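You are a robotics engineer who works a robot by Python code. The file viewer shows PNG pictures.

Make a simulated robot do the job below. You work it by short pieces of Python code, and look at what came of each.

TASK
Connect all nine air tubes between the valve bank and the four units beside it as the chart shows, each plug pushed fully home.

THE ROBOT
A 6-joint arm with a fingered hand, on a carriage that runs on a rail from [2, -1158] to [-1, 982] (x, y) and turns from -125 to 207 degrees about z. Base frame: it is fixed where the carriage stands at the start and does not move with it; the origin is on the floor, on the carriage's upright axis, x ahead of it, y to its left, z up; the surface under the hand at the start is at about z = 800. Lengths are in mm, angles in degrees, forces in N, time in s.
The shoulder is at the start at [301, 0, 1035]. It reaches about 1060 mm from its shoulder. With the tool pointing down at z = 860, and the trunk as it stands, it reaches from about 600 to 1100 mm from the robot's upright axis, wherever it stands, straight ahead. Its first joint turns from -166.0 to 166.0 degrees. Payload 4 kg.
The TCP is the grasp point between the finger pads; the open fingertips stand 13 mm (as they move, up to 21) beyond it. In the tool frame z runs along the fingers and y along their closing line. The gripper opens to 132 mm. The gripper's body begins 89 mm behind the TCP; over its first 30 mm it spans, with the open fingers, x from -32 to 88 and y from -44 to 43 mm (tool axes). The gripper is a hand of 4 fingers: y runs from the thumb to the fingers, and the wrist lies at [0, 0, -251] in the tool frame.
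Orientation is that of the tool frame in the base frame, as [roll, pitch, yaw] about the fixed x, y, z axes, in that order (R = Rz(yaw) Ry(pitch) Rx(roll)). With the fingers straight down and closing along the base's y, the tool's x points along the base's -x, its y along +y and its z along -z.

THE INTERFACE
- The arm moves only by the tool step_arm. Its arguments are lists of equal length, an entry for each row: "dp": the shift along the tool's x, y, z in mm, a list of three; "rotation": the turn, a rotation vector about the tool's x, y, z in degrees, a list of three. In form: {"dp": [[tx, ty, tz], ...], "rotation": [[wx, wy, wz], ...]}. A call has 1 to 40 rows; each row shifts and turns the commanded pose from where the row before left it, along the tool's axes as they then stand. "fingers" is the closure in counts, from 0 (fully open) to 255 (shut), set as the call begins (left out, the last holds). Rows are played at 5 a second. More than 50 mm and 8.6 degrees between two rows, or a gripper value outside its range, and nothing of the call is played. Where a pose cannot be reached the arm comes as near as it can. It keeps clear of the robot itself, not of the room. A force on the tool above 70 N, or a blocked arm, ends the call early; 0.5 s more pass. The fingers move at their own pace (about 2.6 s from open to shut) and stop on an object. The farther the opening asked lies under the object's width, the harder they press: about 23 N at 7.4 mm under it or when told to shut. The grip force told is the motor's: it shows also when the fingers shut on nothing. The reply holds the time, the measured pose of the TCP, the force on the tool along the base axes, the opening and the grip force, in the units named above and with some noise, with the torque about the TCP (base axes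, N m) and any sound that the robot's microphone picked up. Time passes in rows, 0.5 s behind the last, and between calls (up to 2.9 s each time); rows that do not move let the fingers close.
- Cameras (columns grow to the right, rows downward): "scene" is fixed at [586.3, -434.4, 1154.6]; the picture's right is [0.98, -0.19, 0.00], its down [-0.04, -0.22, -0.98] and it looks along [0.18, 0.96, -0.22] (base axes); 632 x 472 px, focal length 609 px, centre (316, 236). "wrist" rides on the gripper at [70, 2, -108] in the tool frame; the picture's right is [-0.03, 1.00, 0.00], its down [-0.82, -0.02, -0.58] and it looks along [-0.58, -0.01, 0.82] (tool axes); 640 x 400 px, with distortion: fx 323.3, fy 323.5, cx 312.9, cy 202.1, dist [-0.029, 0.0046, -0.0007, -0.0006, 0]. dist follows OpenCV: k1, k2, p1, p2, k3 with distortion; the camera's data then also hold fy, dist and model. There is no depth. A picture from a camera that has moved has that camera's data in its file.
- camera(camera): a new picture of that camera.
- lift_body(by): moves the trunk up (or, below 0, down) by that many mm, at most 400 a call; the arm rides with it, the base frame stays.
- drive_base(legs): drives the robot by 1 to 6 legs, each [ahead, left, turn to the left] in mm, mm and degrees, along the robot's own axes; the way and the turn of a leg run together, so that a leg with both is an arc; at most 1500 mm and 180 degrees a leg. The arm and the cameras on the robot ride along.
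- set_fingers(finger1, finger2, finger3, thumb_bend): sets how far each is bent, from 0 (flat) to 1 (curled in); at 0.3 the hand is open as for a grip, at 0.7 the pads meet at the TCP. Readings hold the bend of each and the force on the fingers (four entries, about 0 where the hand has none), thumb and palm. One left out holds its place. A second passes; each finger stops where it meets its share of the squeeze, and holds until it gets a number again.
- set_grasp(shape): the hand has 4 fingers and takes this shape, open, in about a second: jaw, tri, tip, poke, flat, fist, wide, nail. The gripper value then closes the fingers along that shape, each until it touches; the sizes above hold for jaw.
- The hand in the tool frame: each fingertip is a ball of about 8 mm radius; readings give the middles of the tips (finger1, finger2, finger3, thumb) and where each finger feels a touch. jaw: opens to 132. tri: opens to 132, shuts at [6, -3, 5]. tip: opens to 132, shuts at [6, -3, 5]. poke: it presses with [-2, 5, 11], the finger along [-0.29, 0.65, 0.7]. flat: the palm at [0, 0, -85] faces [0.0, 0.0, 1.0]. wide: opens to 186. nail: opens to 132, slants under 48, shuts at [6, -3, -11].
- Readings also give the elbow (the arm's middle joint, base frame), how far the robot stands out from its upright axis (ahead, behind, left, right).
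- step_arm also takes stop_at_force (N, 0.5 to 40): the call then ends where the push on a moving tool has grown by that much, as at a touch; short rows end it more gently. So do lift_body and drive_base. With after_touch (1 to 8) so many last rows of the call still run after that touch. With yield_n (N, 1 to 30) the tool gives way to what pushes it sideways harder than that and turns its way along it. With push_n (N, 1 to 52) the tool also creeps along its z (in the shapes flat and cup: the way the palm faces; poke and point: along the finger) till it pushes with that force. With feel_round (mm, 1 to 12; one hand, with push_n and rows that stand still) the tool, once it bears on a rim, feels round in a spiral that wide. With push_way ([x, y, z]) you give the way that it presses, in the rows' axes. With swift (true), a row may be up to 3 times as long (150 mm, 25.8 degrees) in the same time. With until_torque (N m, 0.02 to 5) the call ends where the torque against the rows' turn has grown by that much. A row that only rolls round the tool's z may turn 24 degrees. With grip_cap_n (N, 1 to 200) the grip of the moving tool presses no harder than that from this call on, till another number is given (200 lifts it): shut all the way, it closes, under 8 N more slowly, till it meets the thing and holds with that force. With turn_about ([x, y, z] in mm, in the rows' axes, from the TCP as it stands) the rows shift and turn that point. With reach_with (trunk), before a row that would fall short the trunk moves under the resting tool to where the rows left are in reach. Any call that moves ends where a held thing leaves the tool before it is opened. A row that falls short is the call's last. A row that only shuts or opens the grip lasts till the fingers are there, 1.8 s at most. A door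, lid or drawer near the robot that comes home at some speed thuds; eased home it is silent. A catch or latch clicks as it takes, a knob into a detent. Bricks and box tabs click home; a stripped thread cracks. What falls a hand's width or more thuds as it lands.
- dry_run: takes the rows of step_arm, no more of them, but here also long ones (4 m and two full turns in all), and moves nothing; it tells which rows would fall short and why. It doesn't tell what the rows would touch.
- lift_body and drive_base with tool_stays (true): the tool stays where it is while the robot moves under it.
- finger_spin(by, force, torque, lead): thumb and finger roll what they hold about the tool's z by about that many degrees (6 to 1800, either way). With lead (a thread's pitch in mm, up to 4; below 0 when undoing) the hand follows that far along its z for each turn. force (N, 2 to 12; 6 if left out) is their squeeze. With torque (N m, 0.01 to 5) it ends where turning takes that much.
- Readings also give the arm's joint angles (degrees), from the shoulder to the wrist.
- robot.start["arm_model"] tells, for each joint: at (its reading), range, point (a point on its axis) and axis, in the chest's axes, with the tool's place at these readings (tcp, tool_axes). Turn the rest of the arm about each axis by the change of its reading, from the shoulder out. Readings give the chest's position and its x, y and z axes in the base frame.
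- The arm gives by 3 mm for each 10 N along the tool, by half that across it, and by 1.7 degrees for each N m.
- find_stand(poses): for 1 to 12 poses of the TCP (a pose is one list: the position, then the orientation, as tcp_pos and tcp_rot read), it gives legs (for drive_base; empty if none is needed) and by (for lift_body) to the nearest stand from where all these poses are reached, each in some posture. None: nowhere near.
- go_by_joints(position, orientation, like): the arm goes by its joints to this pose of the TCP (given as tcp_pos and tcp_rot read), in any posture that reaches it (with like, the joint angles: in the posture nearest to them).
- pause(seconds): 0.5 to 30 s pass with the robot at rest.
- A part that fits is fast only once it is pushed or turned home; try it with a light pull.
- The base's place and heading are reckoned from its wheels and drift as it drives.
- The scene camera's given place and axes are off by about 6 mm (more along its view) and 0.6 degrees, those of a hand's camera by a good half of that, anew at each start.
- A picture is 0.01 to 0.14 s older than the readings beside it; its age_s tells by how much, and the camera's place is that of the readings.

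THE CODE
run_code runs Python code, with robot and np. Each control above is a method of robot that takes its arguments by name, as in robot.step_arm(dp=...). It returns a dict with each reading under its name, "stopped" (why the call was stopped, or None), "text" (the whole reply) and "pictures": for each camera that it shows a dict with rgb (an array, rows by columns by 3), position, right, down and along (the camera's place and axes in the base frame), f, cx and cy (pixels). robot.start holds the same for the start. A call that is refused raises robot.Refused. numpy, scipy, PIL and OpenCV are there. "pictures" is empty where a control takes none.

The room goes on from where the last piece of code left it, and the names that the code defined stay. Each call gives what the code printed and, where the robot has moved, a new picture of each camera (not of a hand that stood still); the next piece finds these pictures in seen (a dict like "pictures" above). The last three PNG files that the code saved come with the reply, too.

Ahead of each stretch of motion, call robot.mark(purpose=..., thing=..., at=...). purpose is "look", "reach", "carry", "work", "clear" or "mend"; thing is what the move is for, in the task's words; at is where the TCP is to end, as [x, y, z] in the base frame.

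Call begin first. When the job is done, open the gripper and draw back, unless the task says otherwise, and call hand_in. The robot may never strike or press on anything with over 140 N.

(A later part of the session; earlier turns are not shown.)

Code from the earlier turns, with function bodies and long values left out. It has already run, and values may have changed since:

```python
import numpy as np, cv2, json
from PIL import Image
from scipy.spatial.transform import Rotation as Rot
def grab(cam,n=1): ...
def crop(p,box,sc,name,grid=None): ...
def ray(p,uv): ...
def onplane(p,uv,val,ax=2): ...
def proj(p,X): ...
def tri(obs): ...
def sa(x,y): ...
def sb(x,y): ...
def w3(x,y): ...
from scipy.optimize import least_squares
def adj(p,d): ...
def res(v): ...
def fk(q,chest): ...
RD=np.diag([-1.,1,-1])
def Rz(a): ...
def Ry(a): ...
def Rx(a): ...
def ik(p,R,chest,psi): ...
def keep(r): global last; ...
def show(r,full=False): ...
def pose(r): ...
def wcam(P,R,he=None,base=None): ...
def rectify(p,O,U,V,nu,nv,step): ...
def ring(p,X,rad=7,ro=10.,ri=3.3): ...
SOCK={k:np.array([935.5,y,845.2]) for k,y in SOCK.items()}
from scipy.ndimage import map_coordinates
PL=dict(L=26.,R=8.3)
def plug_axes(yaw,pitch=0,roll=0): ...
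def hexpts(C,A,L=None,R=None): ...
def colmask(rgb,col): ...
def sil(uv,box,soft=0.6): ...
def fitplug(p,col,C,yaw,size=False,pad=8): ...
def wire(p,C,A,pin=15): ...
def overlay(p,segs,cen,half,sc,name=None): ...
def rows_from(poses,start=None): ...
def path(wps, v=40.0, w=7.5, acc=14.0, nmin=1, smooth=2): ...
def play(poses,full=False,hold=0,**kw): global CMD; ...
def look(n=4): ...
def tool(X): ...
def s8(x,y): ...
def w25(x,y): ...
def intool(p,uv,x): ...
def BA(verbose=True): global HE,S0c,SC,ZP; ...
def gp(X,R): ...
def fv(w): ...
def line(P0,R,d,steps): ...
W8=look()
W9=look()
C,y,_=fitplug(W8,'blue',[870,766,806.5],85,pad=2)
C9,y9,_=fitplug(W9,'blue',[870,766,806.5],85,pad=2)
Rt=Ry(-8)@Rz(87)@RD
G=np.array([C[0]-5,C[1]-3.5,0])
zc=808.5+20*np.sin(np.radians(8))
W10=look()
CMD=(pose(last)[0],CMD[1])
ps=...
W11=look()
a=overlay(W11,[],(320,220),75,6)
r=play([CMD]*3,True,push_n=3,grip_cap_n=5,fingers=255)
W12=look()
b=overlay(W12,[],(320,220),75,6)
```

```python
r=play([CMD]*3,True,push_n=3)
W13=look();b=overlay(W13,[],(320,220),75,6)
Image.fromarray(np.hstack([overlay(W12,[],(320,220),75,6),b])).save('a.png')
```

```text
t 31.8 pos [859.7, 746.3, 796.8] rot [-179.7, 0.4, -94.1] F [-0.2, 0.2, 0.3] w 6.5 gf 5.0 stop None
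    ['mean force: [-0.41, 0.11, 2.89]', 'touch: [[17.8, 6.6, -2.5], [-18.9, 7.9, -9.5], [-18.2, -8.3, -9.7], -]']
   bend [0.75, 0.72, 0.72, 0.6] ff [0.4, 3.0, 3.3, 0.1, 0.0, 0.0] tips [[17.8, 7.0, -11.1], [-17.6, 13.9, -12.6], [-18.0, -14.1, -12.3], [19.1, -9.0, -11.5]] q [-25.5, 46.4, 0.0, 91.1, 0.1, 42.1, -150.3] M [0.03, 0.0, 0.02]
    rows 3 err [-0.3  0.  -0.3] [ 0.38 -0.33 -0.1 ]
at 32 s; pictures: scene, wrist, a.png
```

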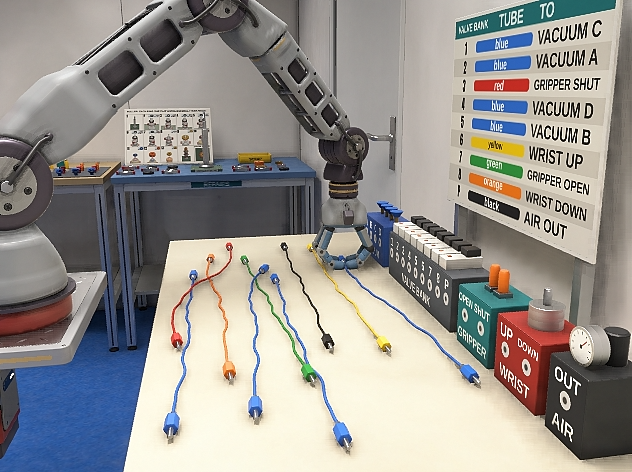

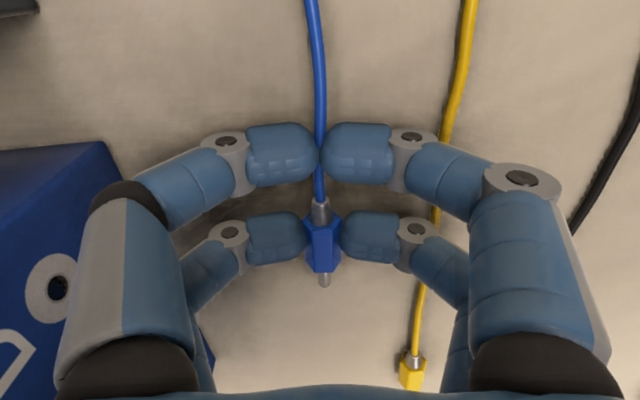

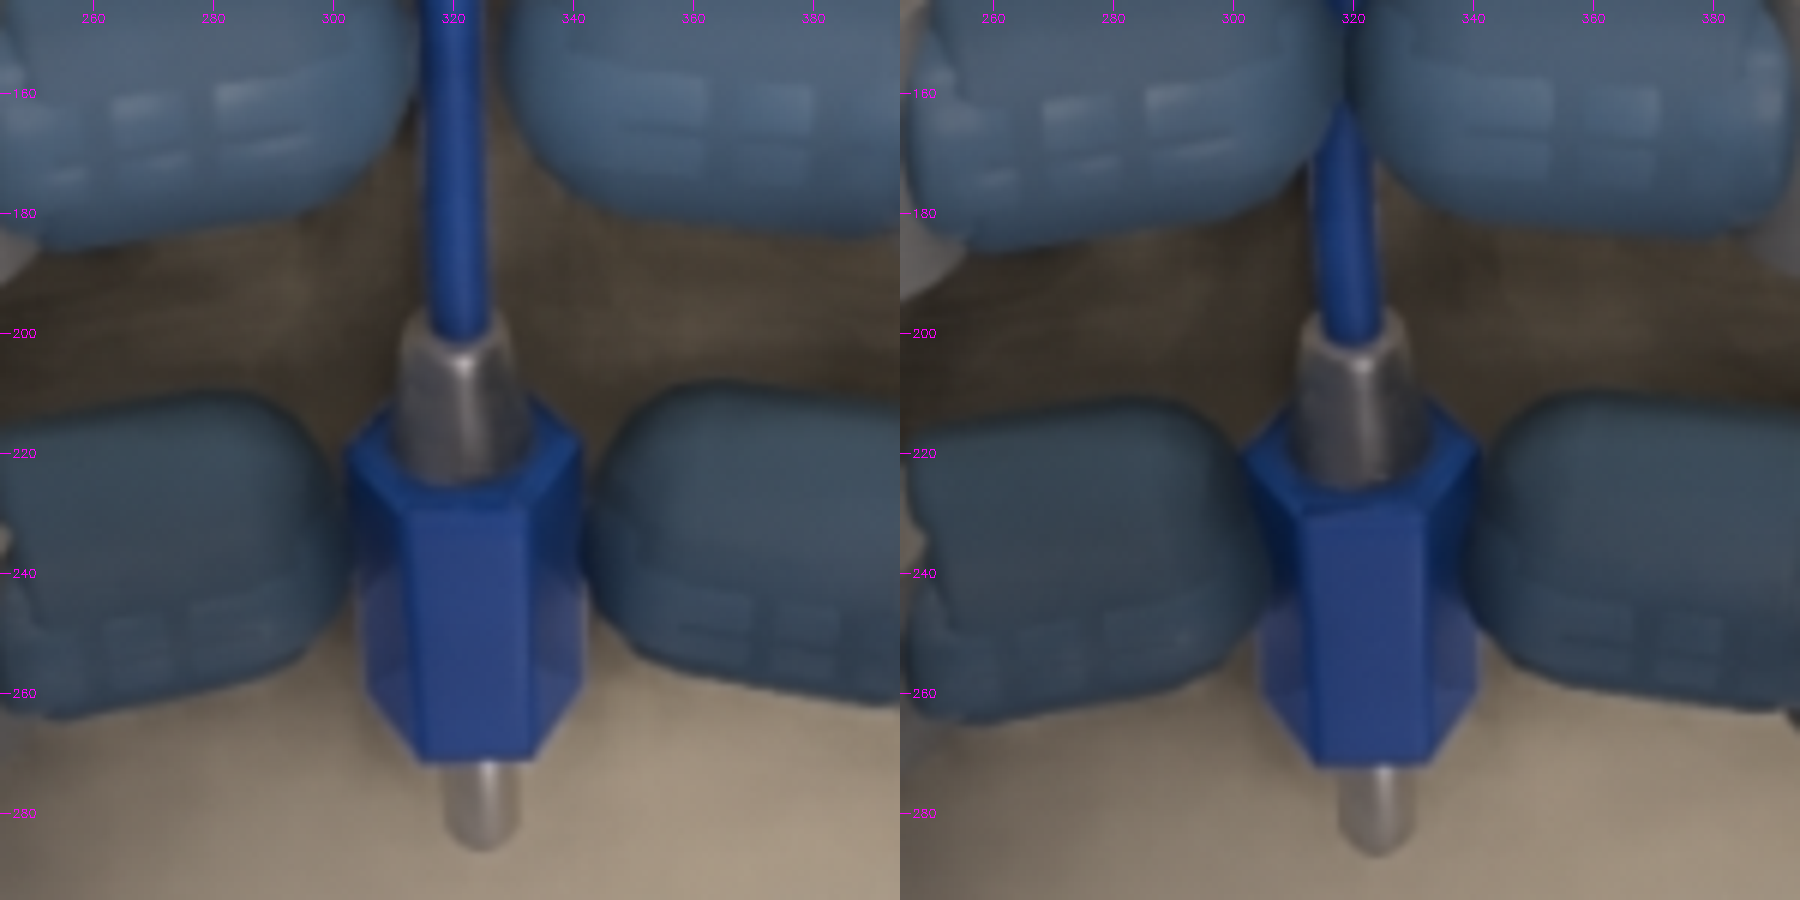

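```python
P0,Rc=CMD
r=play([(P0+[0,0,8],Rc),(P0+[0,0,16],Rc)],True)
W14=look();b=overlay(W14,[],(320,220),75,6)
Image.fromarray(np.hstack([overlay(W13,[],(320,220),75,6),b])).save('a.png')
crop(grab('scene',3),(300,190,400,290),10,'b.png',20)
```

```text
t 32.7 pos [859.9, 746.4, 812.0] rot [-179.7, 0.4, -94.1] F [-0.2, 0.1, -0.5] w 6.1 gf 5.2 stop None
    ['touch: [-, [-18.9, 7.8, -10.0], [-18.4, -8.1, -10.2], -]']
   bend [0.75, 0.72, 0.72, 0.6] ff [0.1, 3.0, 3.1, 0.1, 0.0, 0.0] tips [[17.8, 7.0, -11.1], [-17.6, 13.9, -12.6], [-18.0, -14.1, -12.3], [19.1, -9.0, -11.5]] q [-25.4, 45.0, 0.0, 91.1, 0.2, 43.4, -150.4] M [0.03, -0.02, -0.01]
    rows 2 err [ 0.2  0.1 -0.8] [ 0.38 -0.33 -0.1 ]
at 33 s; pictures: scene, wrist, a.png, b.png
```

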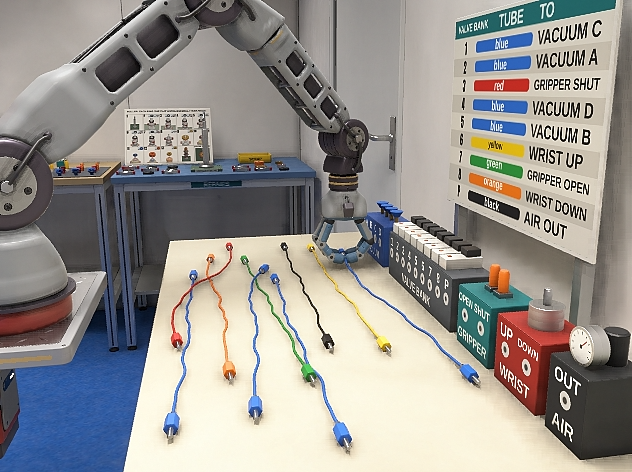

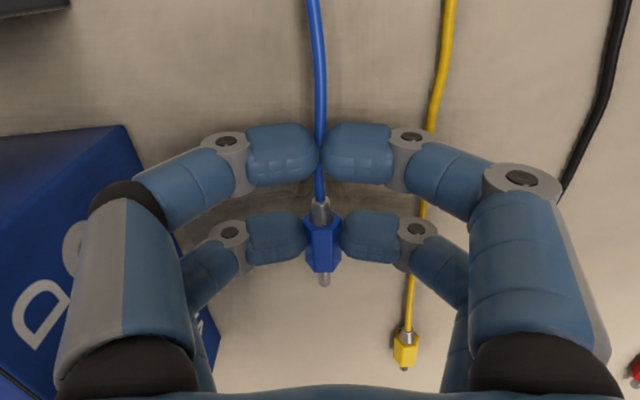

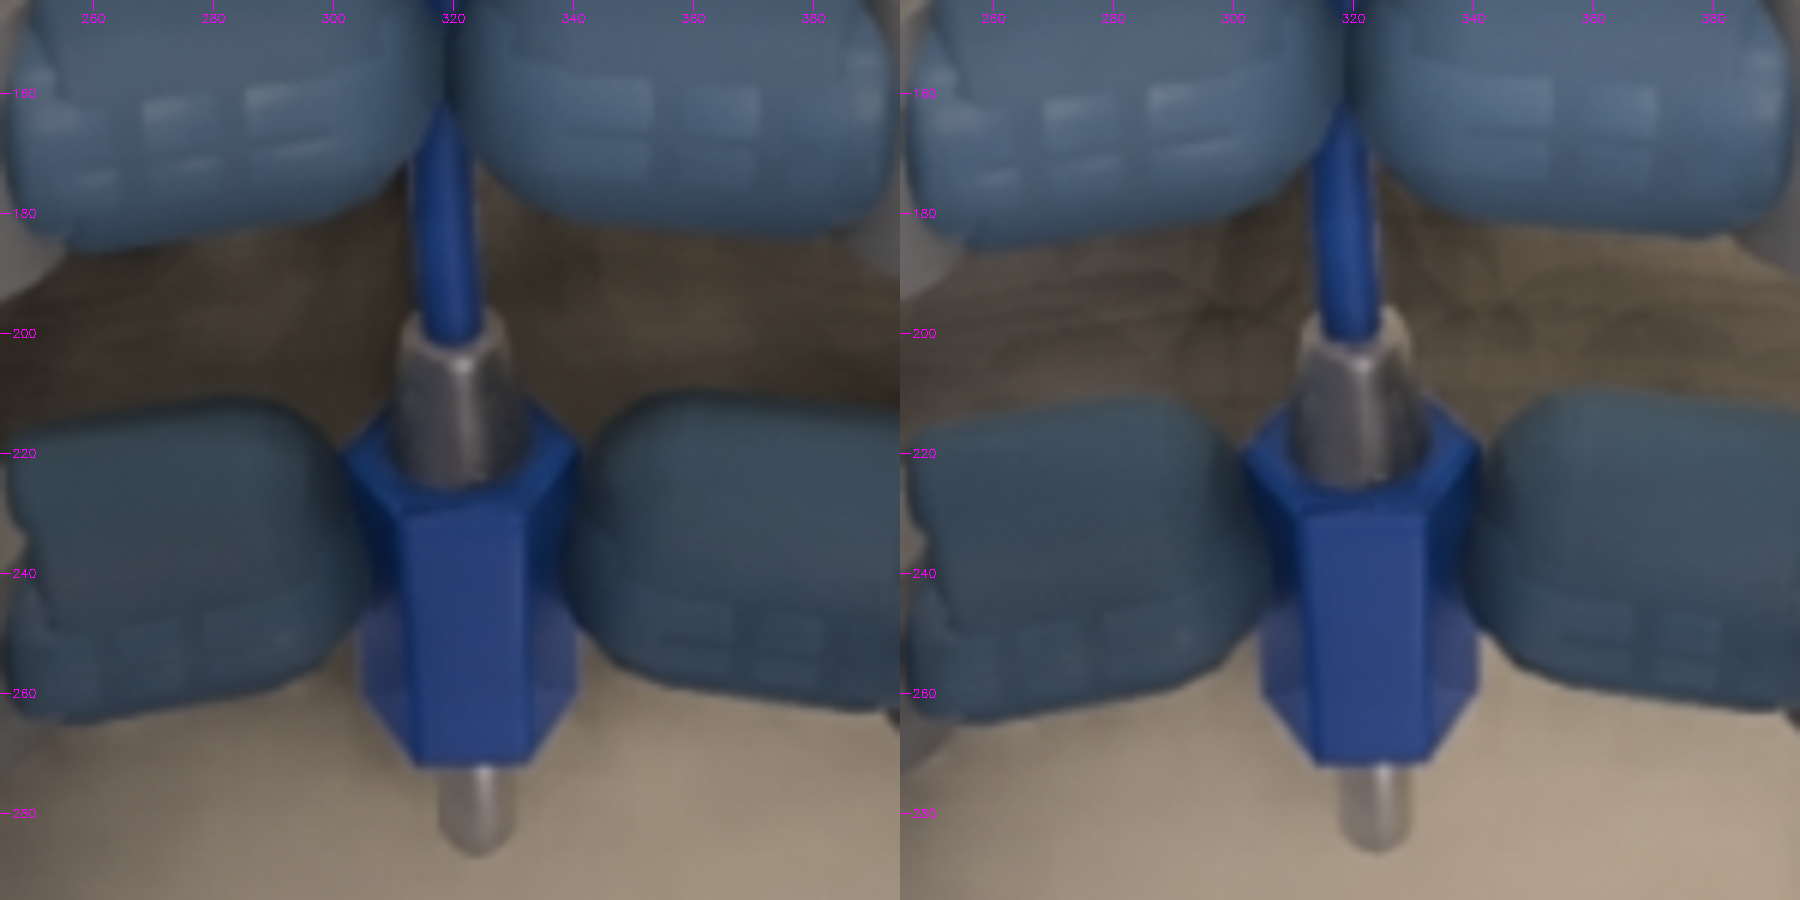

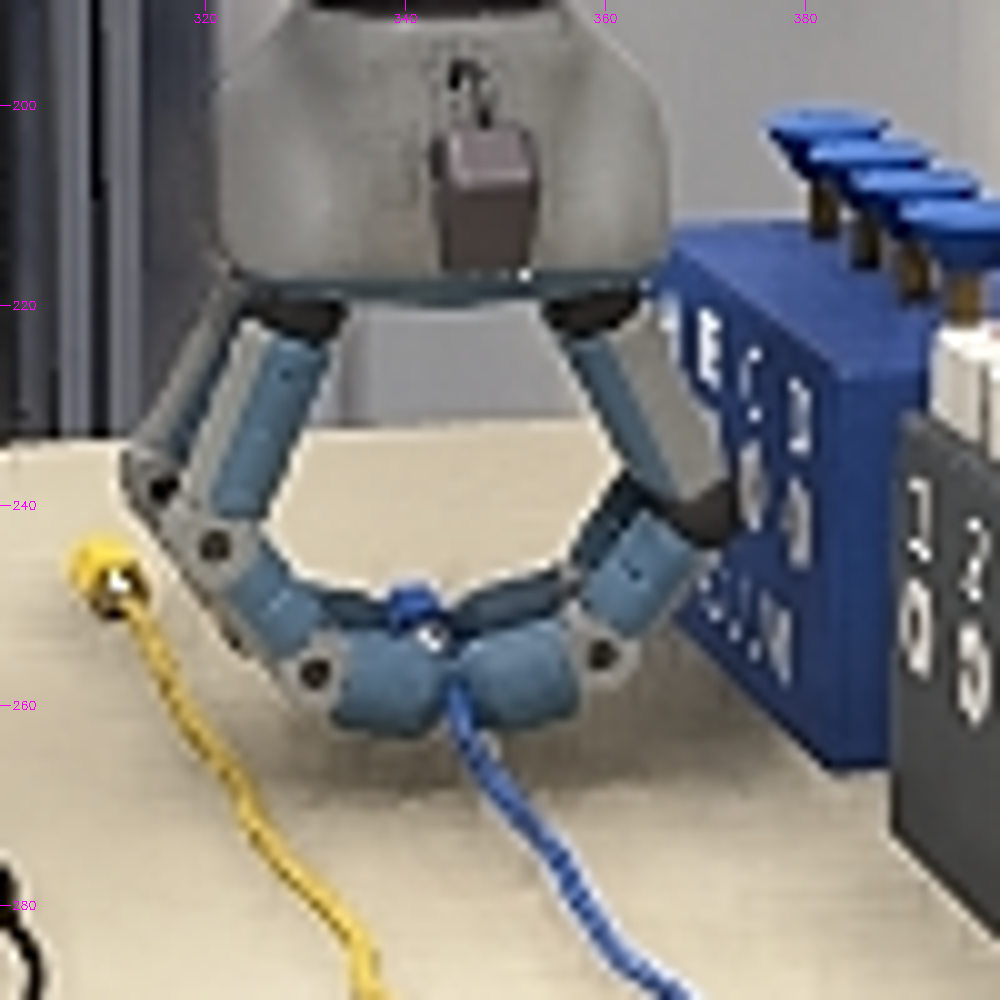

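```python
P,R=pose(last)
HELD0=W13
tgt=np.array([715,825,1000.])
robot.mark(purpose='carry',thing='far plug of the first blue tube',at=tgt.tolist())
r=play(path([(np.array([835,750,885.]),Rz(84)@RD),(tgt,Rz(55)@RD)],v=28,acc=9),True)
Sx=grab('scene',3);crop(Sx,(280,200,560,420),6,'b.png',20)
W15=look();overlay(W15,[],(320,220),75,6,'a.png')
```

```text
t 35.5 pos [713.1, 824.6, 999.2] rot [179.8, 0.1, -125.0] F [0.3, 0.4, -0.8] w 6.0 gf 4.5 stop None
    ['touch: [-, [-18.9, 8.1, -9.9], [-18.5, -8.6, -9.5], -]']
   bend [0.75, 0.72, 0.72, 0.6] ff [0.0, 3.0, 3.1, 0.0, 0.0, 0.1] tips [[17.8, 7.0, -11.1], [-17.6, 13.9, -12.6], [-18.0, -14.1, -12.3], [19.1, -9.0, -11.5]] q [-39.7, 22.2, 0.0, 99.2, 0.3, 58.4, -105.1] M [-0.04, 0.0, 0.02]
    rows 12 err [-1.9 -0.4 -0.8] [0.2  0.11 0.  ]
at 36 s; pictures: scene, wrist, b.png, a.png
```

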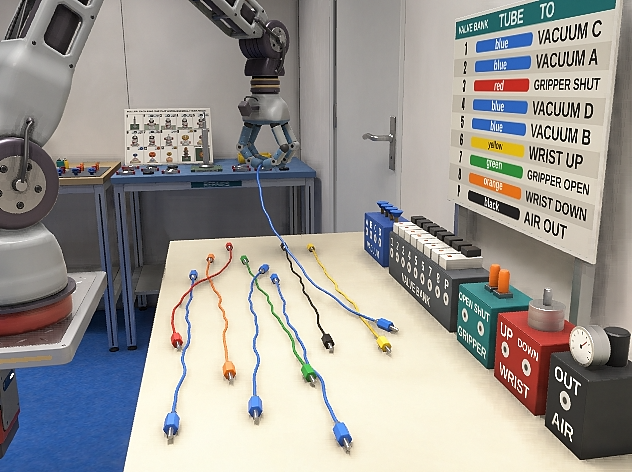

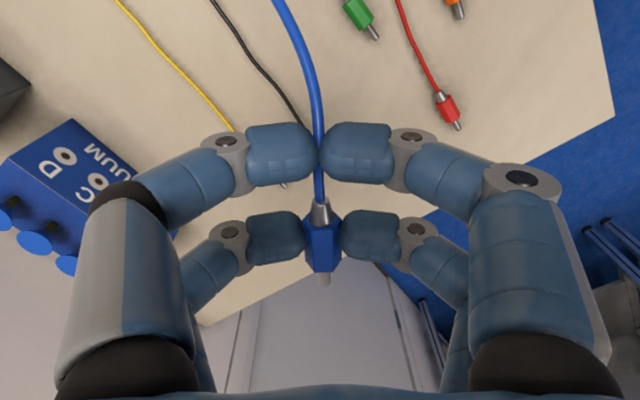

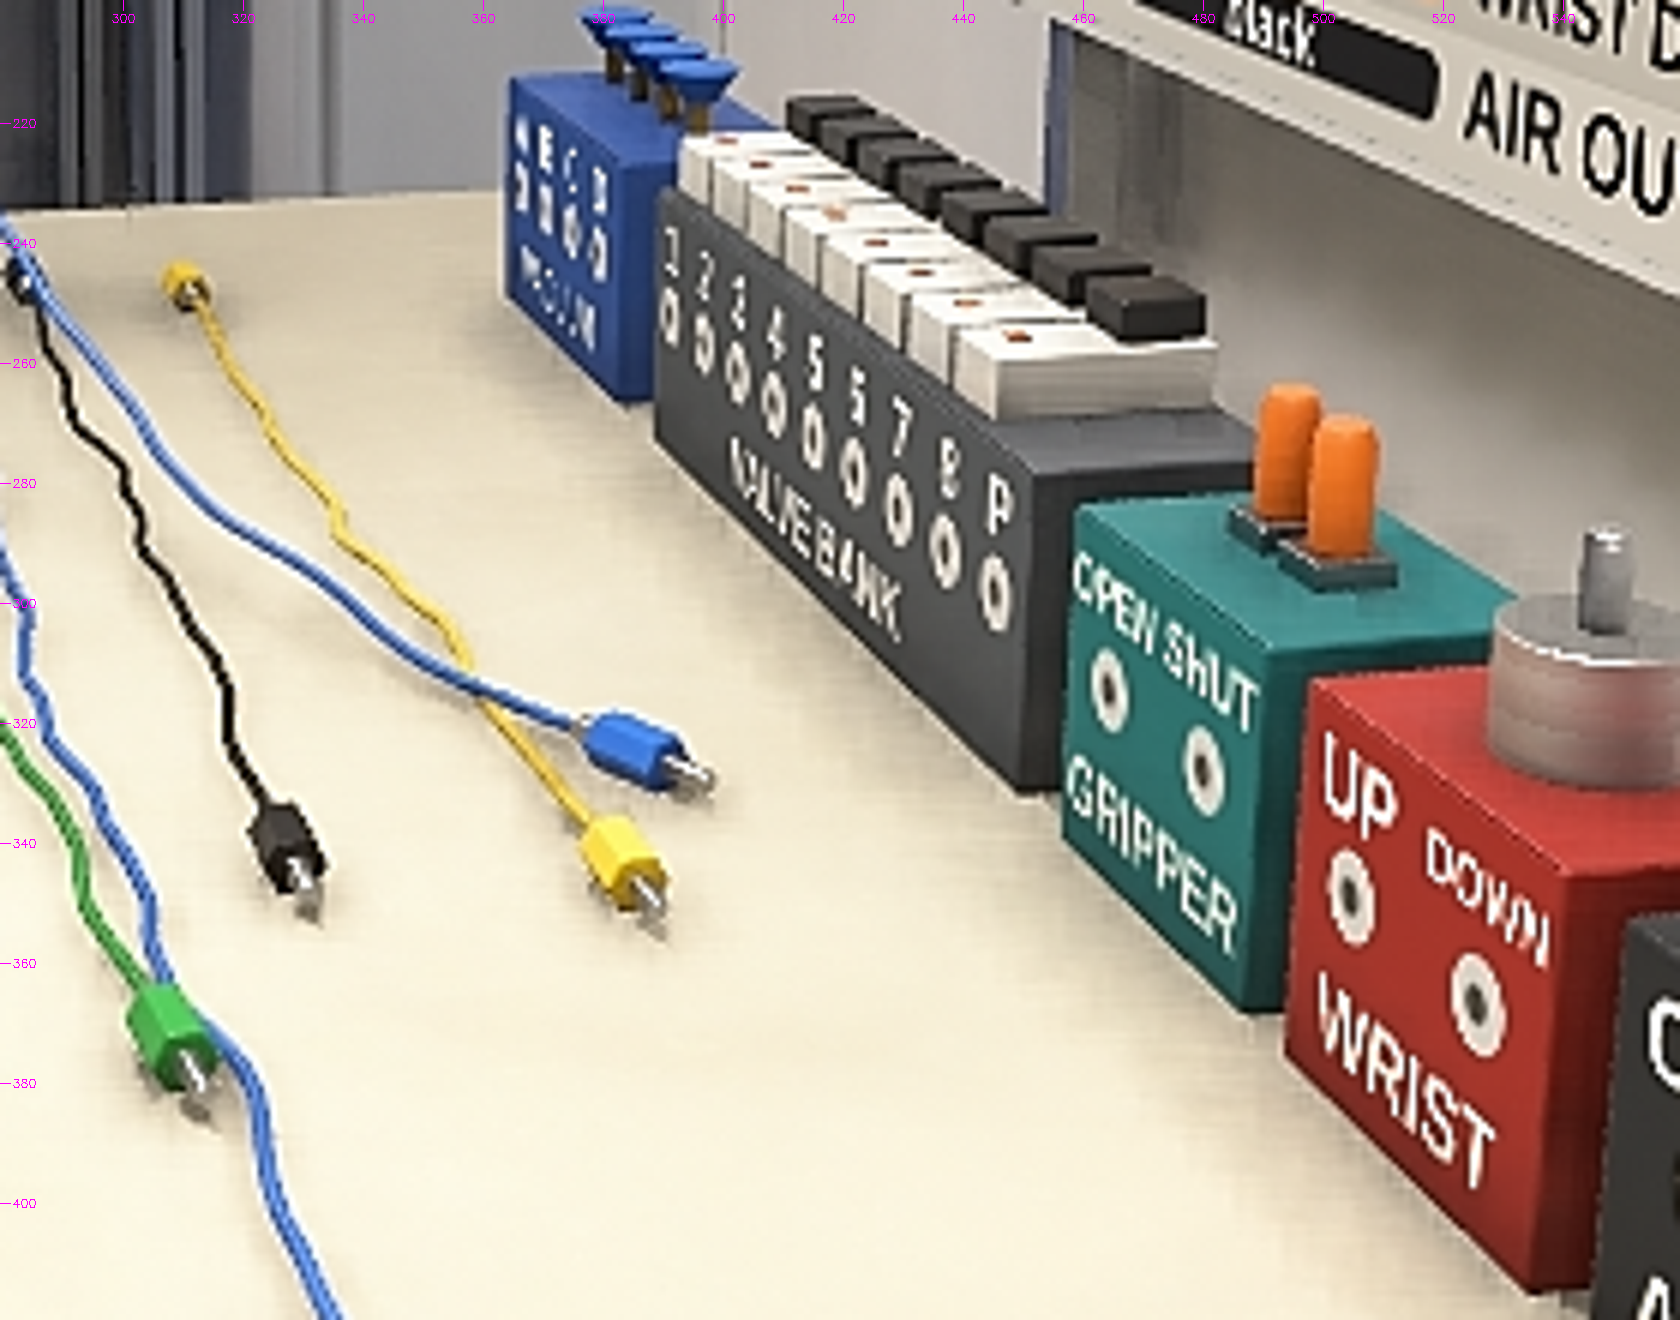

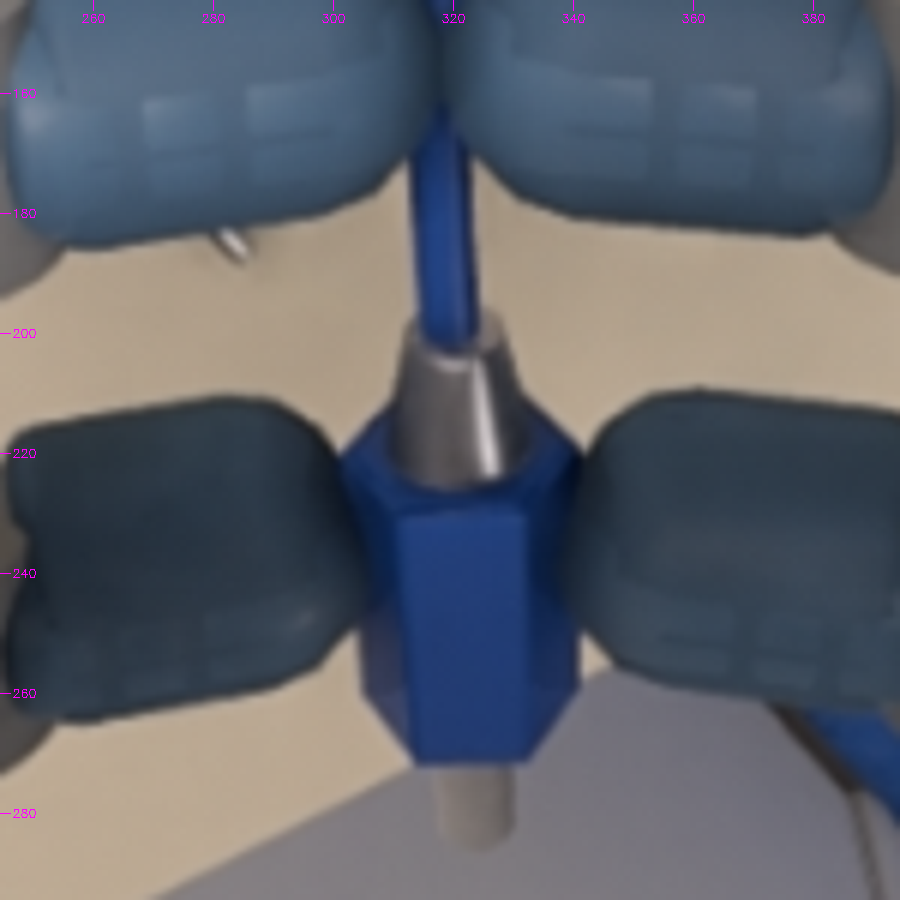

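```python
def classes(rgb,col):
    f=rgb.astype(np.float32);r,g,b=f[...,0],f[...,1],f[...,2];s=r+g+b+15
    if col=='blue': m=((b-g)/s-0.0)/0.26
    elif col=='red': m=((r-g)/s-0.03)/0.5
    elif col=='orange': m=((r-b)/s-0.08)/0.40
    elif col=='green': m=((g-np.maximum(r,b))/s+0.02)/0.24
    elif col=='yellow': m=((g-b)/s-0.05)/0.33
    elif col=='black': m=(260-s)/140
    return np.clip(m,0,1)
def edge_samples(C,A,cam_pos,L,R):
    # silhouette + top edges of the hex body, as 3D sample points
    a=np.radians(np.arange(6)*60);V=[np.array([0,R*np.cos(t),R*np.sin(t)]) for t in a]
    c=A.T@(cam_pos-C);E=[]
    fn=[(V[i]+V[(i+1)%6])/np.linalg.norm(V[i]+V[(i+1)%6]) for i in range(6)]
    vis=[fn[i]@(c-V[i])>0 for i in range(6)];ex=np.array([L/2,0,0])
    for i in range(6):
        if vis[i] or vis[i-1]: E.append((V[i]-ex,V[i]+ex,'long'))
        if vis[i]: E.append((V[i]+ex,V[(i+1)%6]+ex,'front'));E.append((V[i]-ex,V[(i+1)%6]-ex,'rear'))
        elif c[0]<-L/2: E.append((V[i]-ex,V[(i+1)%6]-ex,'rear'))
    return E
def model_lines(C,A,cam_pos,L=None,R=None,pin=None):
    L=L or PL['L'];R=R or PL['R'];pin=pin or PL['pin'];rp=PL['rp']
    E=[(a,b) for a,b,_ in edge_samples(C,A,cam_pos,L,R)]
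    c=A.T@(cam_pos-C);t=np.array([L/2+pin-rp,0,0]);d=t-c;d/=np.linalg.norm(d)
    e1=np.cross(d,[1,0,0]);e1/=np.linalg.norm(e1);e2=np.cross(e1,d)
    if e2[0]<0:e2=-e2
    arc=[t+rp*(np.cos(x)*e1+np.sin(x)*e2) for x in np.linspace(0,np.pi,7)]
    E+=list(zip(arc,arc[1:]))+[(t+s*rp*e1,t+s*rp*e1-[pin-rp-6.5,0,0]) for s in(1,-1)]
    return [(C+A@a,C+A@b) for a,b in E]
PL.update(pin=15.,rp=2.6)
def segs_of(p,C,A,**k): return [tuple(proj(p,np.array(e))) for e in model_lines(C,A,p['position'],**k)]
def gradimg(p):
    f=np.log(p['rgb'].astype(np.float32)+12);f=cv2.GaussianBlur(f,(0,0),.6)
    return cv2.Sobel(f,cv2.CV_32F,1,0,ksize=3)/8,cv2.Sobel(f,cv2.CV_32F,0,1,ksize=3)/8
def edgefit(p,fn,v0,prior,ranges=(4,2.5,1.5,1.5),mask=None,ns=7):
    # fn(v)->list of 3D segments; nearest-edge matching along normals
    gx,gy=gradimg(p);v=np.array(v0,float);v00=v.copy();tt=np.linspace(.15,.85,ns)
    for rg in ranges:
        E=fn(v);n0=len(E);X=np.array([a+(b-a)*t for a,b in E for t in tt]);uv=proj(p,X)
        D=np.repeat(np.array([np.diff(proj(p,np.array(e)),axis=0)[0] for e in E]),ns,0);ln=np.linalg.norm(D,axis=1);N=np.stack([-D[:,1],D[:,0]],1)/ln[:,None]
        off=np.arange(-rg,rg+.01,.125);Q=uv[:,None]+N[:,None]*off[None,:,None]
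        g=np.zeros(Q.shape[:2])
        for c in range(3):
            g+=(map_coordinates(gx[...,c],[Q[...,1],Q[...,0]],order=3,prefilter=False,mode='nearest')*N[:,:1]+map_coordinates(gy[...,c],[Q[...,1],Q[...,0]],order=3,prefilter=False,mode='nearest')*N[:,1:])**2
        g=np.sqrt(g);j=g.argmax(1);gm=g.max(1);w=np.clip(gm/.12,0,1)*(j>0)*(j<len(off)-1)*np.sqrt(np.clip(ln/ns,.15,1.5))*(gm>.03)
        if mask is not None: w=w*mask(uv)
        tg=uv+N*off[j][:,None]
        def r(x):
            E=fn(x)
            if len(E)!=n0: return np.r_[np.full(len(w),3.),(x-v00)/prior]
            X=np.array([a+(b-a)*t for a,b in E for t in tt]);return np.r_[w*((proj(p,X)-tg)*N).sum(1)/.5,(x-v00)/prior]
        o=least_squares(r,v,loss='cauchy',f_scale=1.);v=o.x
    return v,float(np.sum(w*(np.abs(o.fun[:len(w)])<1.2)))
ims=[]
for nm,C0,y0 in [('W3',[883.6,766.5],92),('W10',[871.3,767.4],84.5),('W11',[864,767],90)]:
    p=globals()[nm]
    C,y,_=fitplug(p,'blue',[*C0,806.5],y0,pad=1)
    fn=lambda v:model_lines(np.array([v[0],v[1],806.5]),plug_axes(v[2]),p['position'],v[3],v[4],v[5])
    v,q=edgefit(p,fn,[C[0],C[1],y,24,7.5,15],np.array([5,5,10,2,1,3]));print(nm,v,q)
    C=np.array([v[0],v[1],806.5])
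    ims.append(overlay(p,segs_of(p,C,plug_axes(v[2]),L=v[3],R=v[4],pin=v[5]),proj(p,C),55,6))
Image.fromarray(np.hstack(ims)).save('a.png')
```

```text
W3 [883.66 765.12  93.65  24.33   7.77   9.86] 57.72680398199812
W10 [871.25 766.19  83.52  22.09   7.92  16.3 ] 84.93827392433245
W11 [865.62 766.53  87.18  22.48   7.68  16.42] 91.99015776262651
at 36 s; pictures: a.png
```

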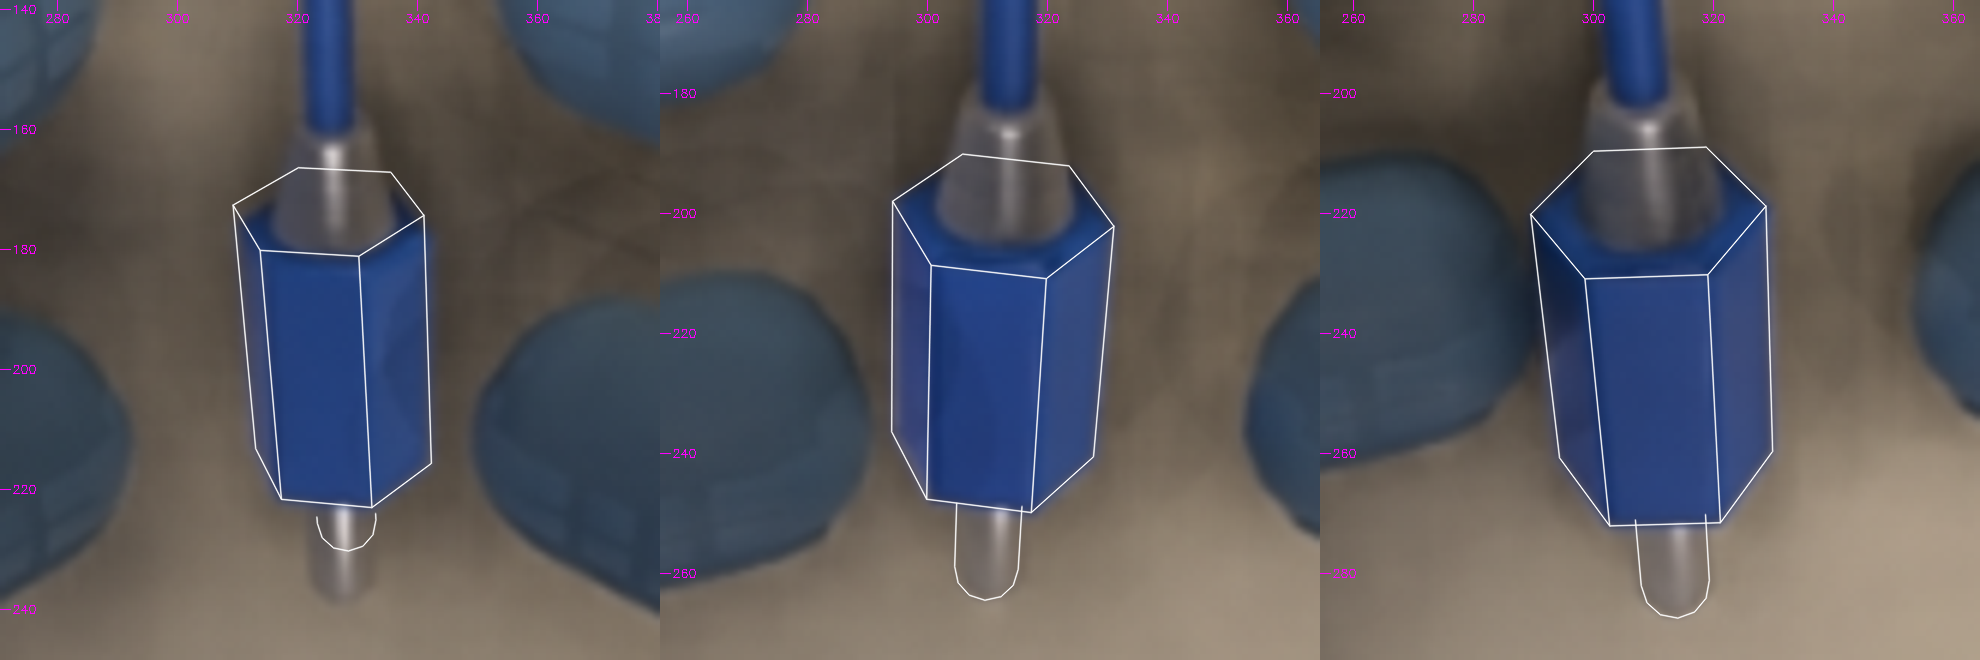

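```python
PL.update(L=22.3,R=7.65,pin=16.3)
def heldfit(p,v0,prior=(3,1.5,.5,6,5,6),ranges=(5,3,1.5,1.5)):
    q=wcam(np.zeros(3),RD,base=p)
    fn=lambda v:model_lines(v[:3],plug_axes(v[3],v[4],v[5]),q['position'])
    v,sc=edgefit(q,fn,v0,np.array(prior,float),ranges)
    A=plug_axes(*v[3:]);tip=v[:3]+A[:,0]*(PL['L']/2+PL['pin'])
    return v,tip,sc,overlay(q,segs_of(q,v[:3],A),proj(q,v[:3])+[0,8],55,6)
P,R=W13['PR'];print('plug axis height in hand when on table',806.5-P[2])
ims=[]
for p in (W13,W14,W15):
    v,tip,sc,im=heldfit(p,[20.5,0,9.7,0,0,0]);print(v,tip,sc);ims.append(im)
Image.fromarray(np.hstack(ims)).save('a.png')
HV=v
OBS_OK=True
BA()
print(SOCK['B'])
def insert_pose(v,target,lean=0,pitch=None):
    # hand pose that puts the pin tip at target with the plug along +x
    A=plug_axes(v[3],v[4] if pitch is None else pitch,0);tip=v[:3]+plug_axes(*v[3:])[:,0]*(PL['L']/2+PL['pin'])
    Q=Rx(lean)@A.T
    return np.array(target,float)-Q@tip,Q@RD
Pt,Rt=insert_pose(HV,SOCK['B']+[-14,0,0]);print(Pt,Rot.from_matrix(Rt).as_euler('xyz',degrees=True))
```

```text
plug axis height in hand when on table 9.700000000000045
[19.39  0.17 10.87  1.26 -0.84  1.25] [46.83  0.78 10.47] 90.87549194744611
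[19.68  0.13 10.37  1.49 -0.81  1.01] [47.12  0.85  9.99] 107.67413114688333
[19.7   0.21 10.45  1.99 -1.71  0.86] [47.12  1.17  9.63] 90.47383164047203
HE [-1.68 -3.28 -1.25 -0.2   0.12  0.09] SC [ 0.11  0.54  1.51 -0.74  0.67  0.31] g [846.22 806.48 934.3    1.05] cost 14.840333454565572
W0 [-0.44  0.36  0.01 -0.02  0.02  0.03]
W1 [-0.06 -0.11 -0.06  0.03  0.    0.02]
W2 [ 0.06  0.1   0.07  0.01  0.01 -0.05]
[934.67 809.5  846.22]
[873.84 809.97 835.18] [179.94   1.71 178.01]
at 36 s; pictures: a.png
```

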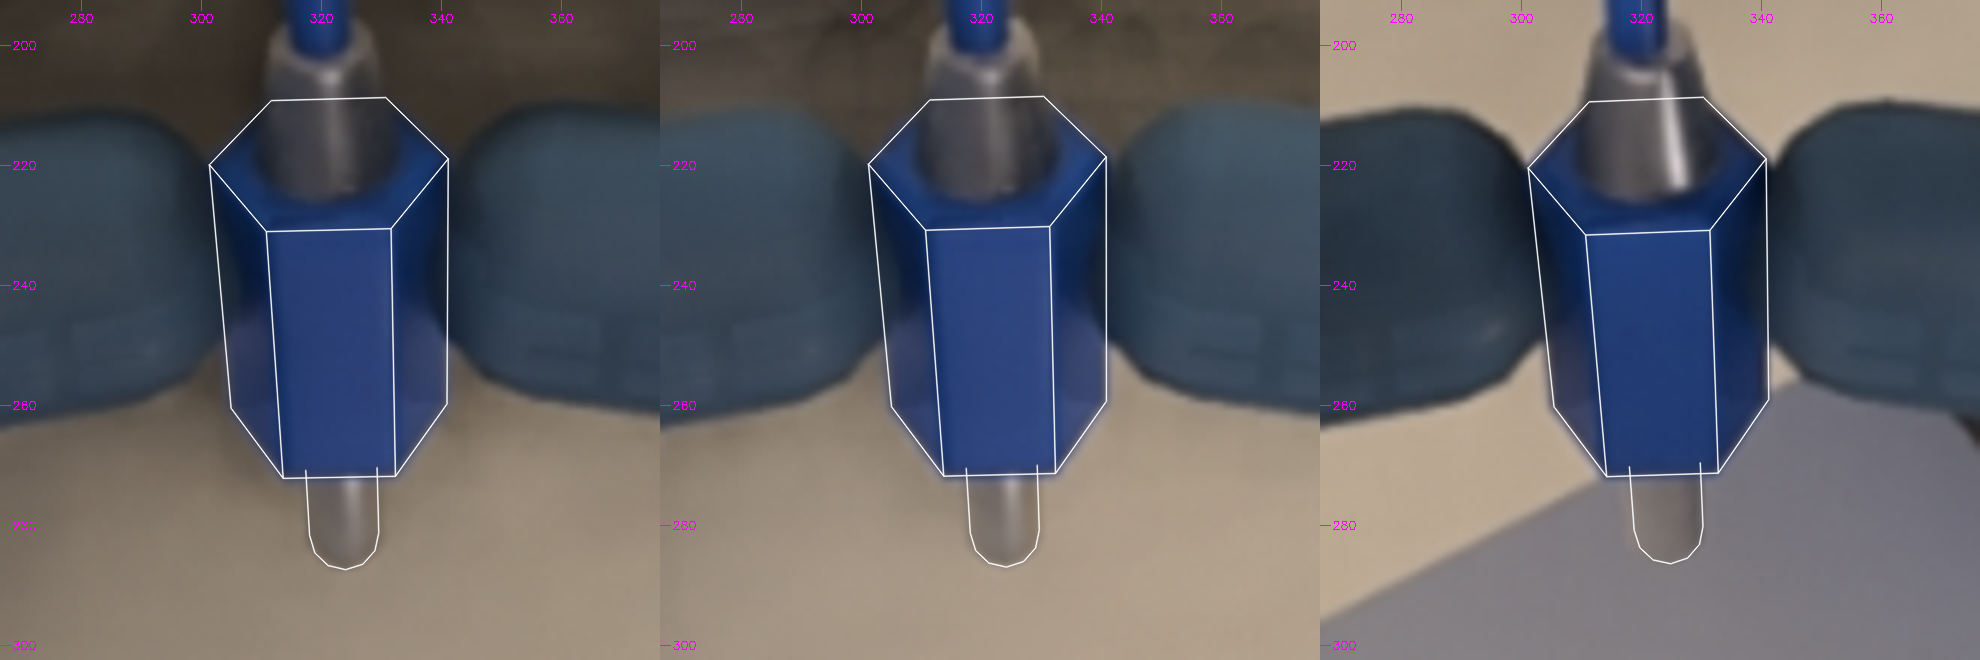

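```python
ims=[]
for p in (W13,W14,W15):
    v,tip,sc,im=heldfit(p,[20.5,0,9.7,0,0,0]);print(v,tip,sc)
HV=v
Pt,Rt=insert_pose(HV,SOCK['B']+[-14,0,0],pitch=0)
robot.mark(purpose='carry',thing='far plug of the first blue tube to VACUUM B',at=Pt.round().tolist())
CMD=(pose(last)[0],CMD[1])
r=play(path([(Pt+[-35,0,12],Rz(6)@Rt),(Pt,Rt)],v=32,acc=9),True)
W16=look()
v,tip,sc,im=heldfit(W16,HV);print(v,tip,sc)
P,R=pose(last);print('tip world',P+R@RD.T@tip)
for k in 'ABCD': print(k,ring(W16,SOCK[k],rad=4)[1:],SOCK[k])
crop(W16,(120,150,520,400),4,'a.png',20)
```

```text
[19.36  0.15 11.93  1.26 -0.85  1.38] [46.8   0.76 11.53] 90.87551681928598
[19.68  0.11 11.41  1.49 -0.79  0.95] [47.12  0.82 11.03] 107.68353660595939
[19.66  0.19 11.53  2.   -1.71  0.7 ] [47.09  1.15 10.71] 91.66552192785215
t 38.5 pos [876.0, 809.9, 835.9] rot [179.7, 0.2, 177.8] F [0.5, 0.2, -0.6] w 6.0 gf 5.2 stop None
    ['touch: [-, [-19.7, 7.6, -10.7], [-18.4, -7.6, -10.0], -]']
   bend [0.75, 0.72, 0.72, 0.6] ff [0.0, 3.0, 3.1, 0.0, 0.1, 0.0] tips [[17.8, 7.0, -11.1], [-17.6, 13.9, -12.6], [-18.0, -14.1, -12.3], [19.1, -9.0, -11.5]] q [-29.8, 48.2, 0.0, 79.9, 0.2, 51.7, -58.1] M [-0.01, 0.0, 0.01]
    rows 11 err [ 2.43 -0.09  0.39] [ 0.29 -0.21 -0.2 ]
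[19.54  0.06 11.64  1.77 -1.06 -0.25] [46.97  0.91 11.13] 80.10938679821462
tip world [922.93 808.95 847.2 ]
A (array([934.71, 842.8 , 847.47]), 0.9704158306121826) [934.71 843.49 846.22]
B (array([934.67, 808.84, 847.41]), 0.9376041889190674) [934.67 809.5  846.22]
C (array([934.63, 774.86, 847.32]), 0.9702109098434448) [934.63 775.52 846.21]
D (array([934.6 , 742.44, 850.23]), 0.2117813676595688) [934.6  741.55 846.23]
at 39 s; pictures: scene, wrist, a.png
```

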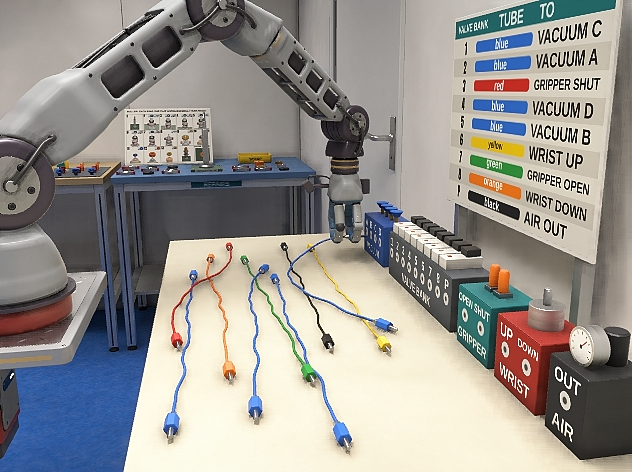

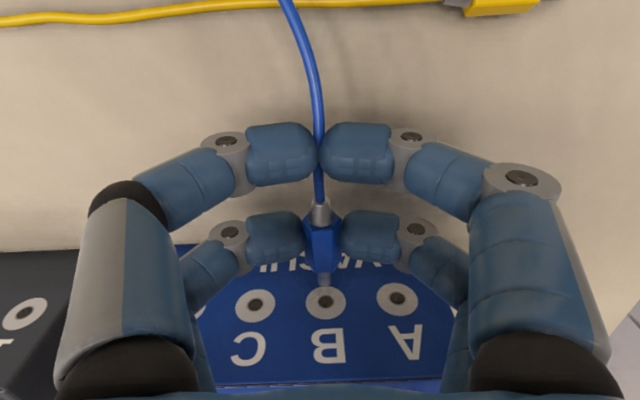

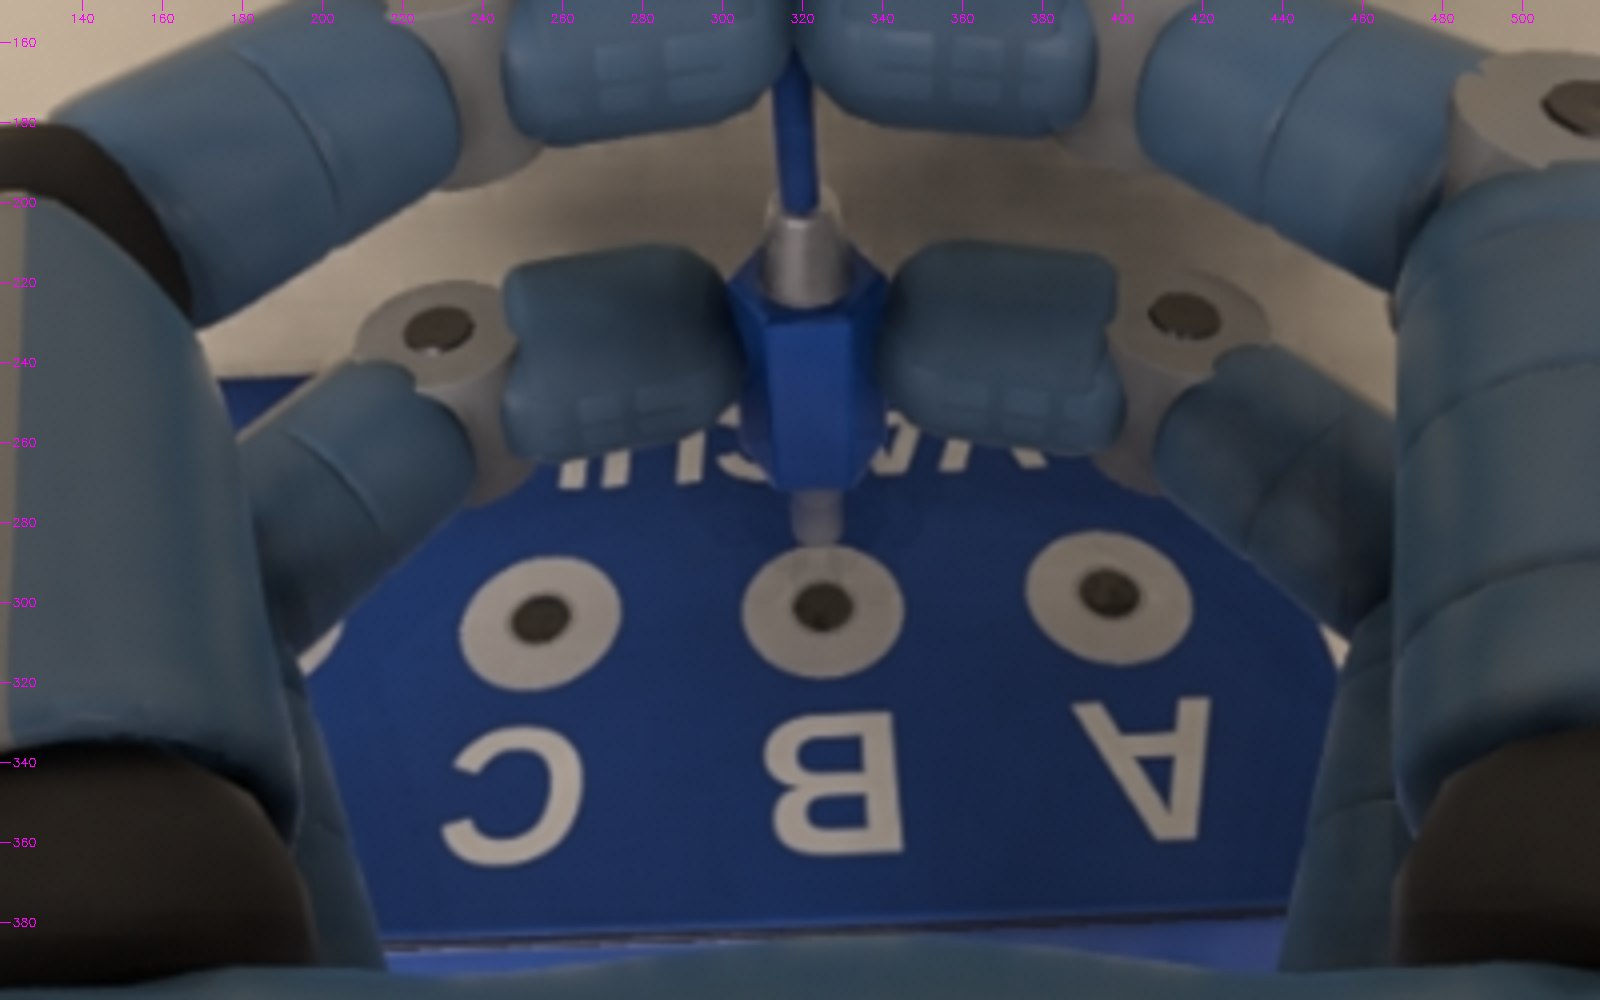

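```python
CMD=(pose(last)[0],CMD[1])
P0,Rc=CMD
robot.mark(purpose='work',thing='push the blue plug into VACUUM B',at=(P0+[28,0,0]).round().tolist())
r=play(line(P0+[0,-.1,0],Rc,[1,0,0],[3,3,2.5]+[1.5]*14),True,stop_at_force=3)
P,R=pose(last);print('tip world',P+R@RD.T@tip)
W17=look();v,tip2,sc,im=heldfit(W17,HV);print(v,tip2,sc)
crop(W17,(220,170,420,350),7,'a.png',20)
```

```text
t 41.2 pos [890.0, 810.2, 836.6] rot [179.8, 0.2, 178.1] F [-0.1, -0.1, -0.3] w 6.0 gf 4.5 stop stopped in row 11: the force on the tool changed by as much as was asked; the commanded pose now lies on the row's line, as far along as the tool got
    ['touch: [-, [-19.3, 8.5, -10.5], [-18.0, -8.1, -10.0], -]', "stopped in row 11: the force on the tool changed by as much as was asked; the commanded pose now lies on the row's line, as far along as the tool got"]
   bend [0.75, 0.72, 0.72, 0.6] ff [0.0, 3.6, 3.7, 0.1, 0.0, 0.1] tips [[17.8, 7.0, -11.1], [-17.6, 13.9, -12.6], [-18.0, -14.1, -12.3], [19.1, -9.0, -11.5]] q [-29.2, 49.8, 0.0, 76.4, 0.2, 53.4, -58.7] M [0.02, -0.05, -0.01]
    rows 17 err [-15.5   0.4   0.7] [ 0.19 -0.21  0.1 ]
tip world [936.94 809.51 847.89]
[19.63  0.06 11.24  1.36 -2.39 -1.09] [47.05  0.71 10.1 ] 69.30722040233742
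at 41 s; pictures: scene, wrist, a.png
```

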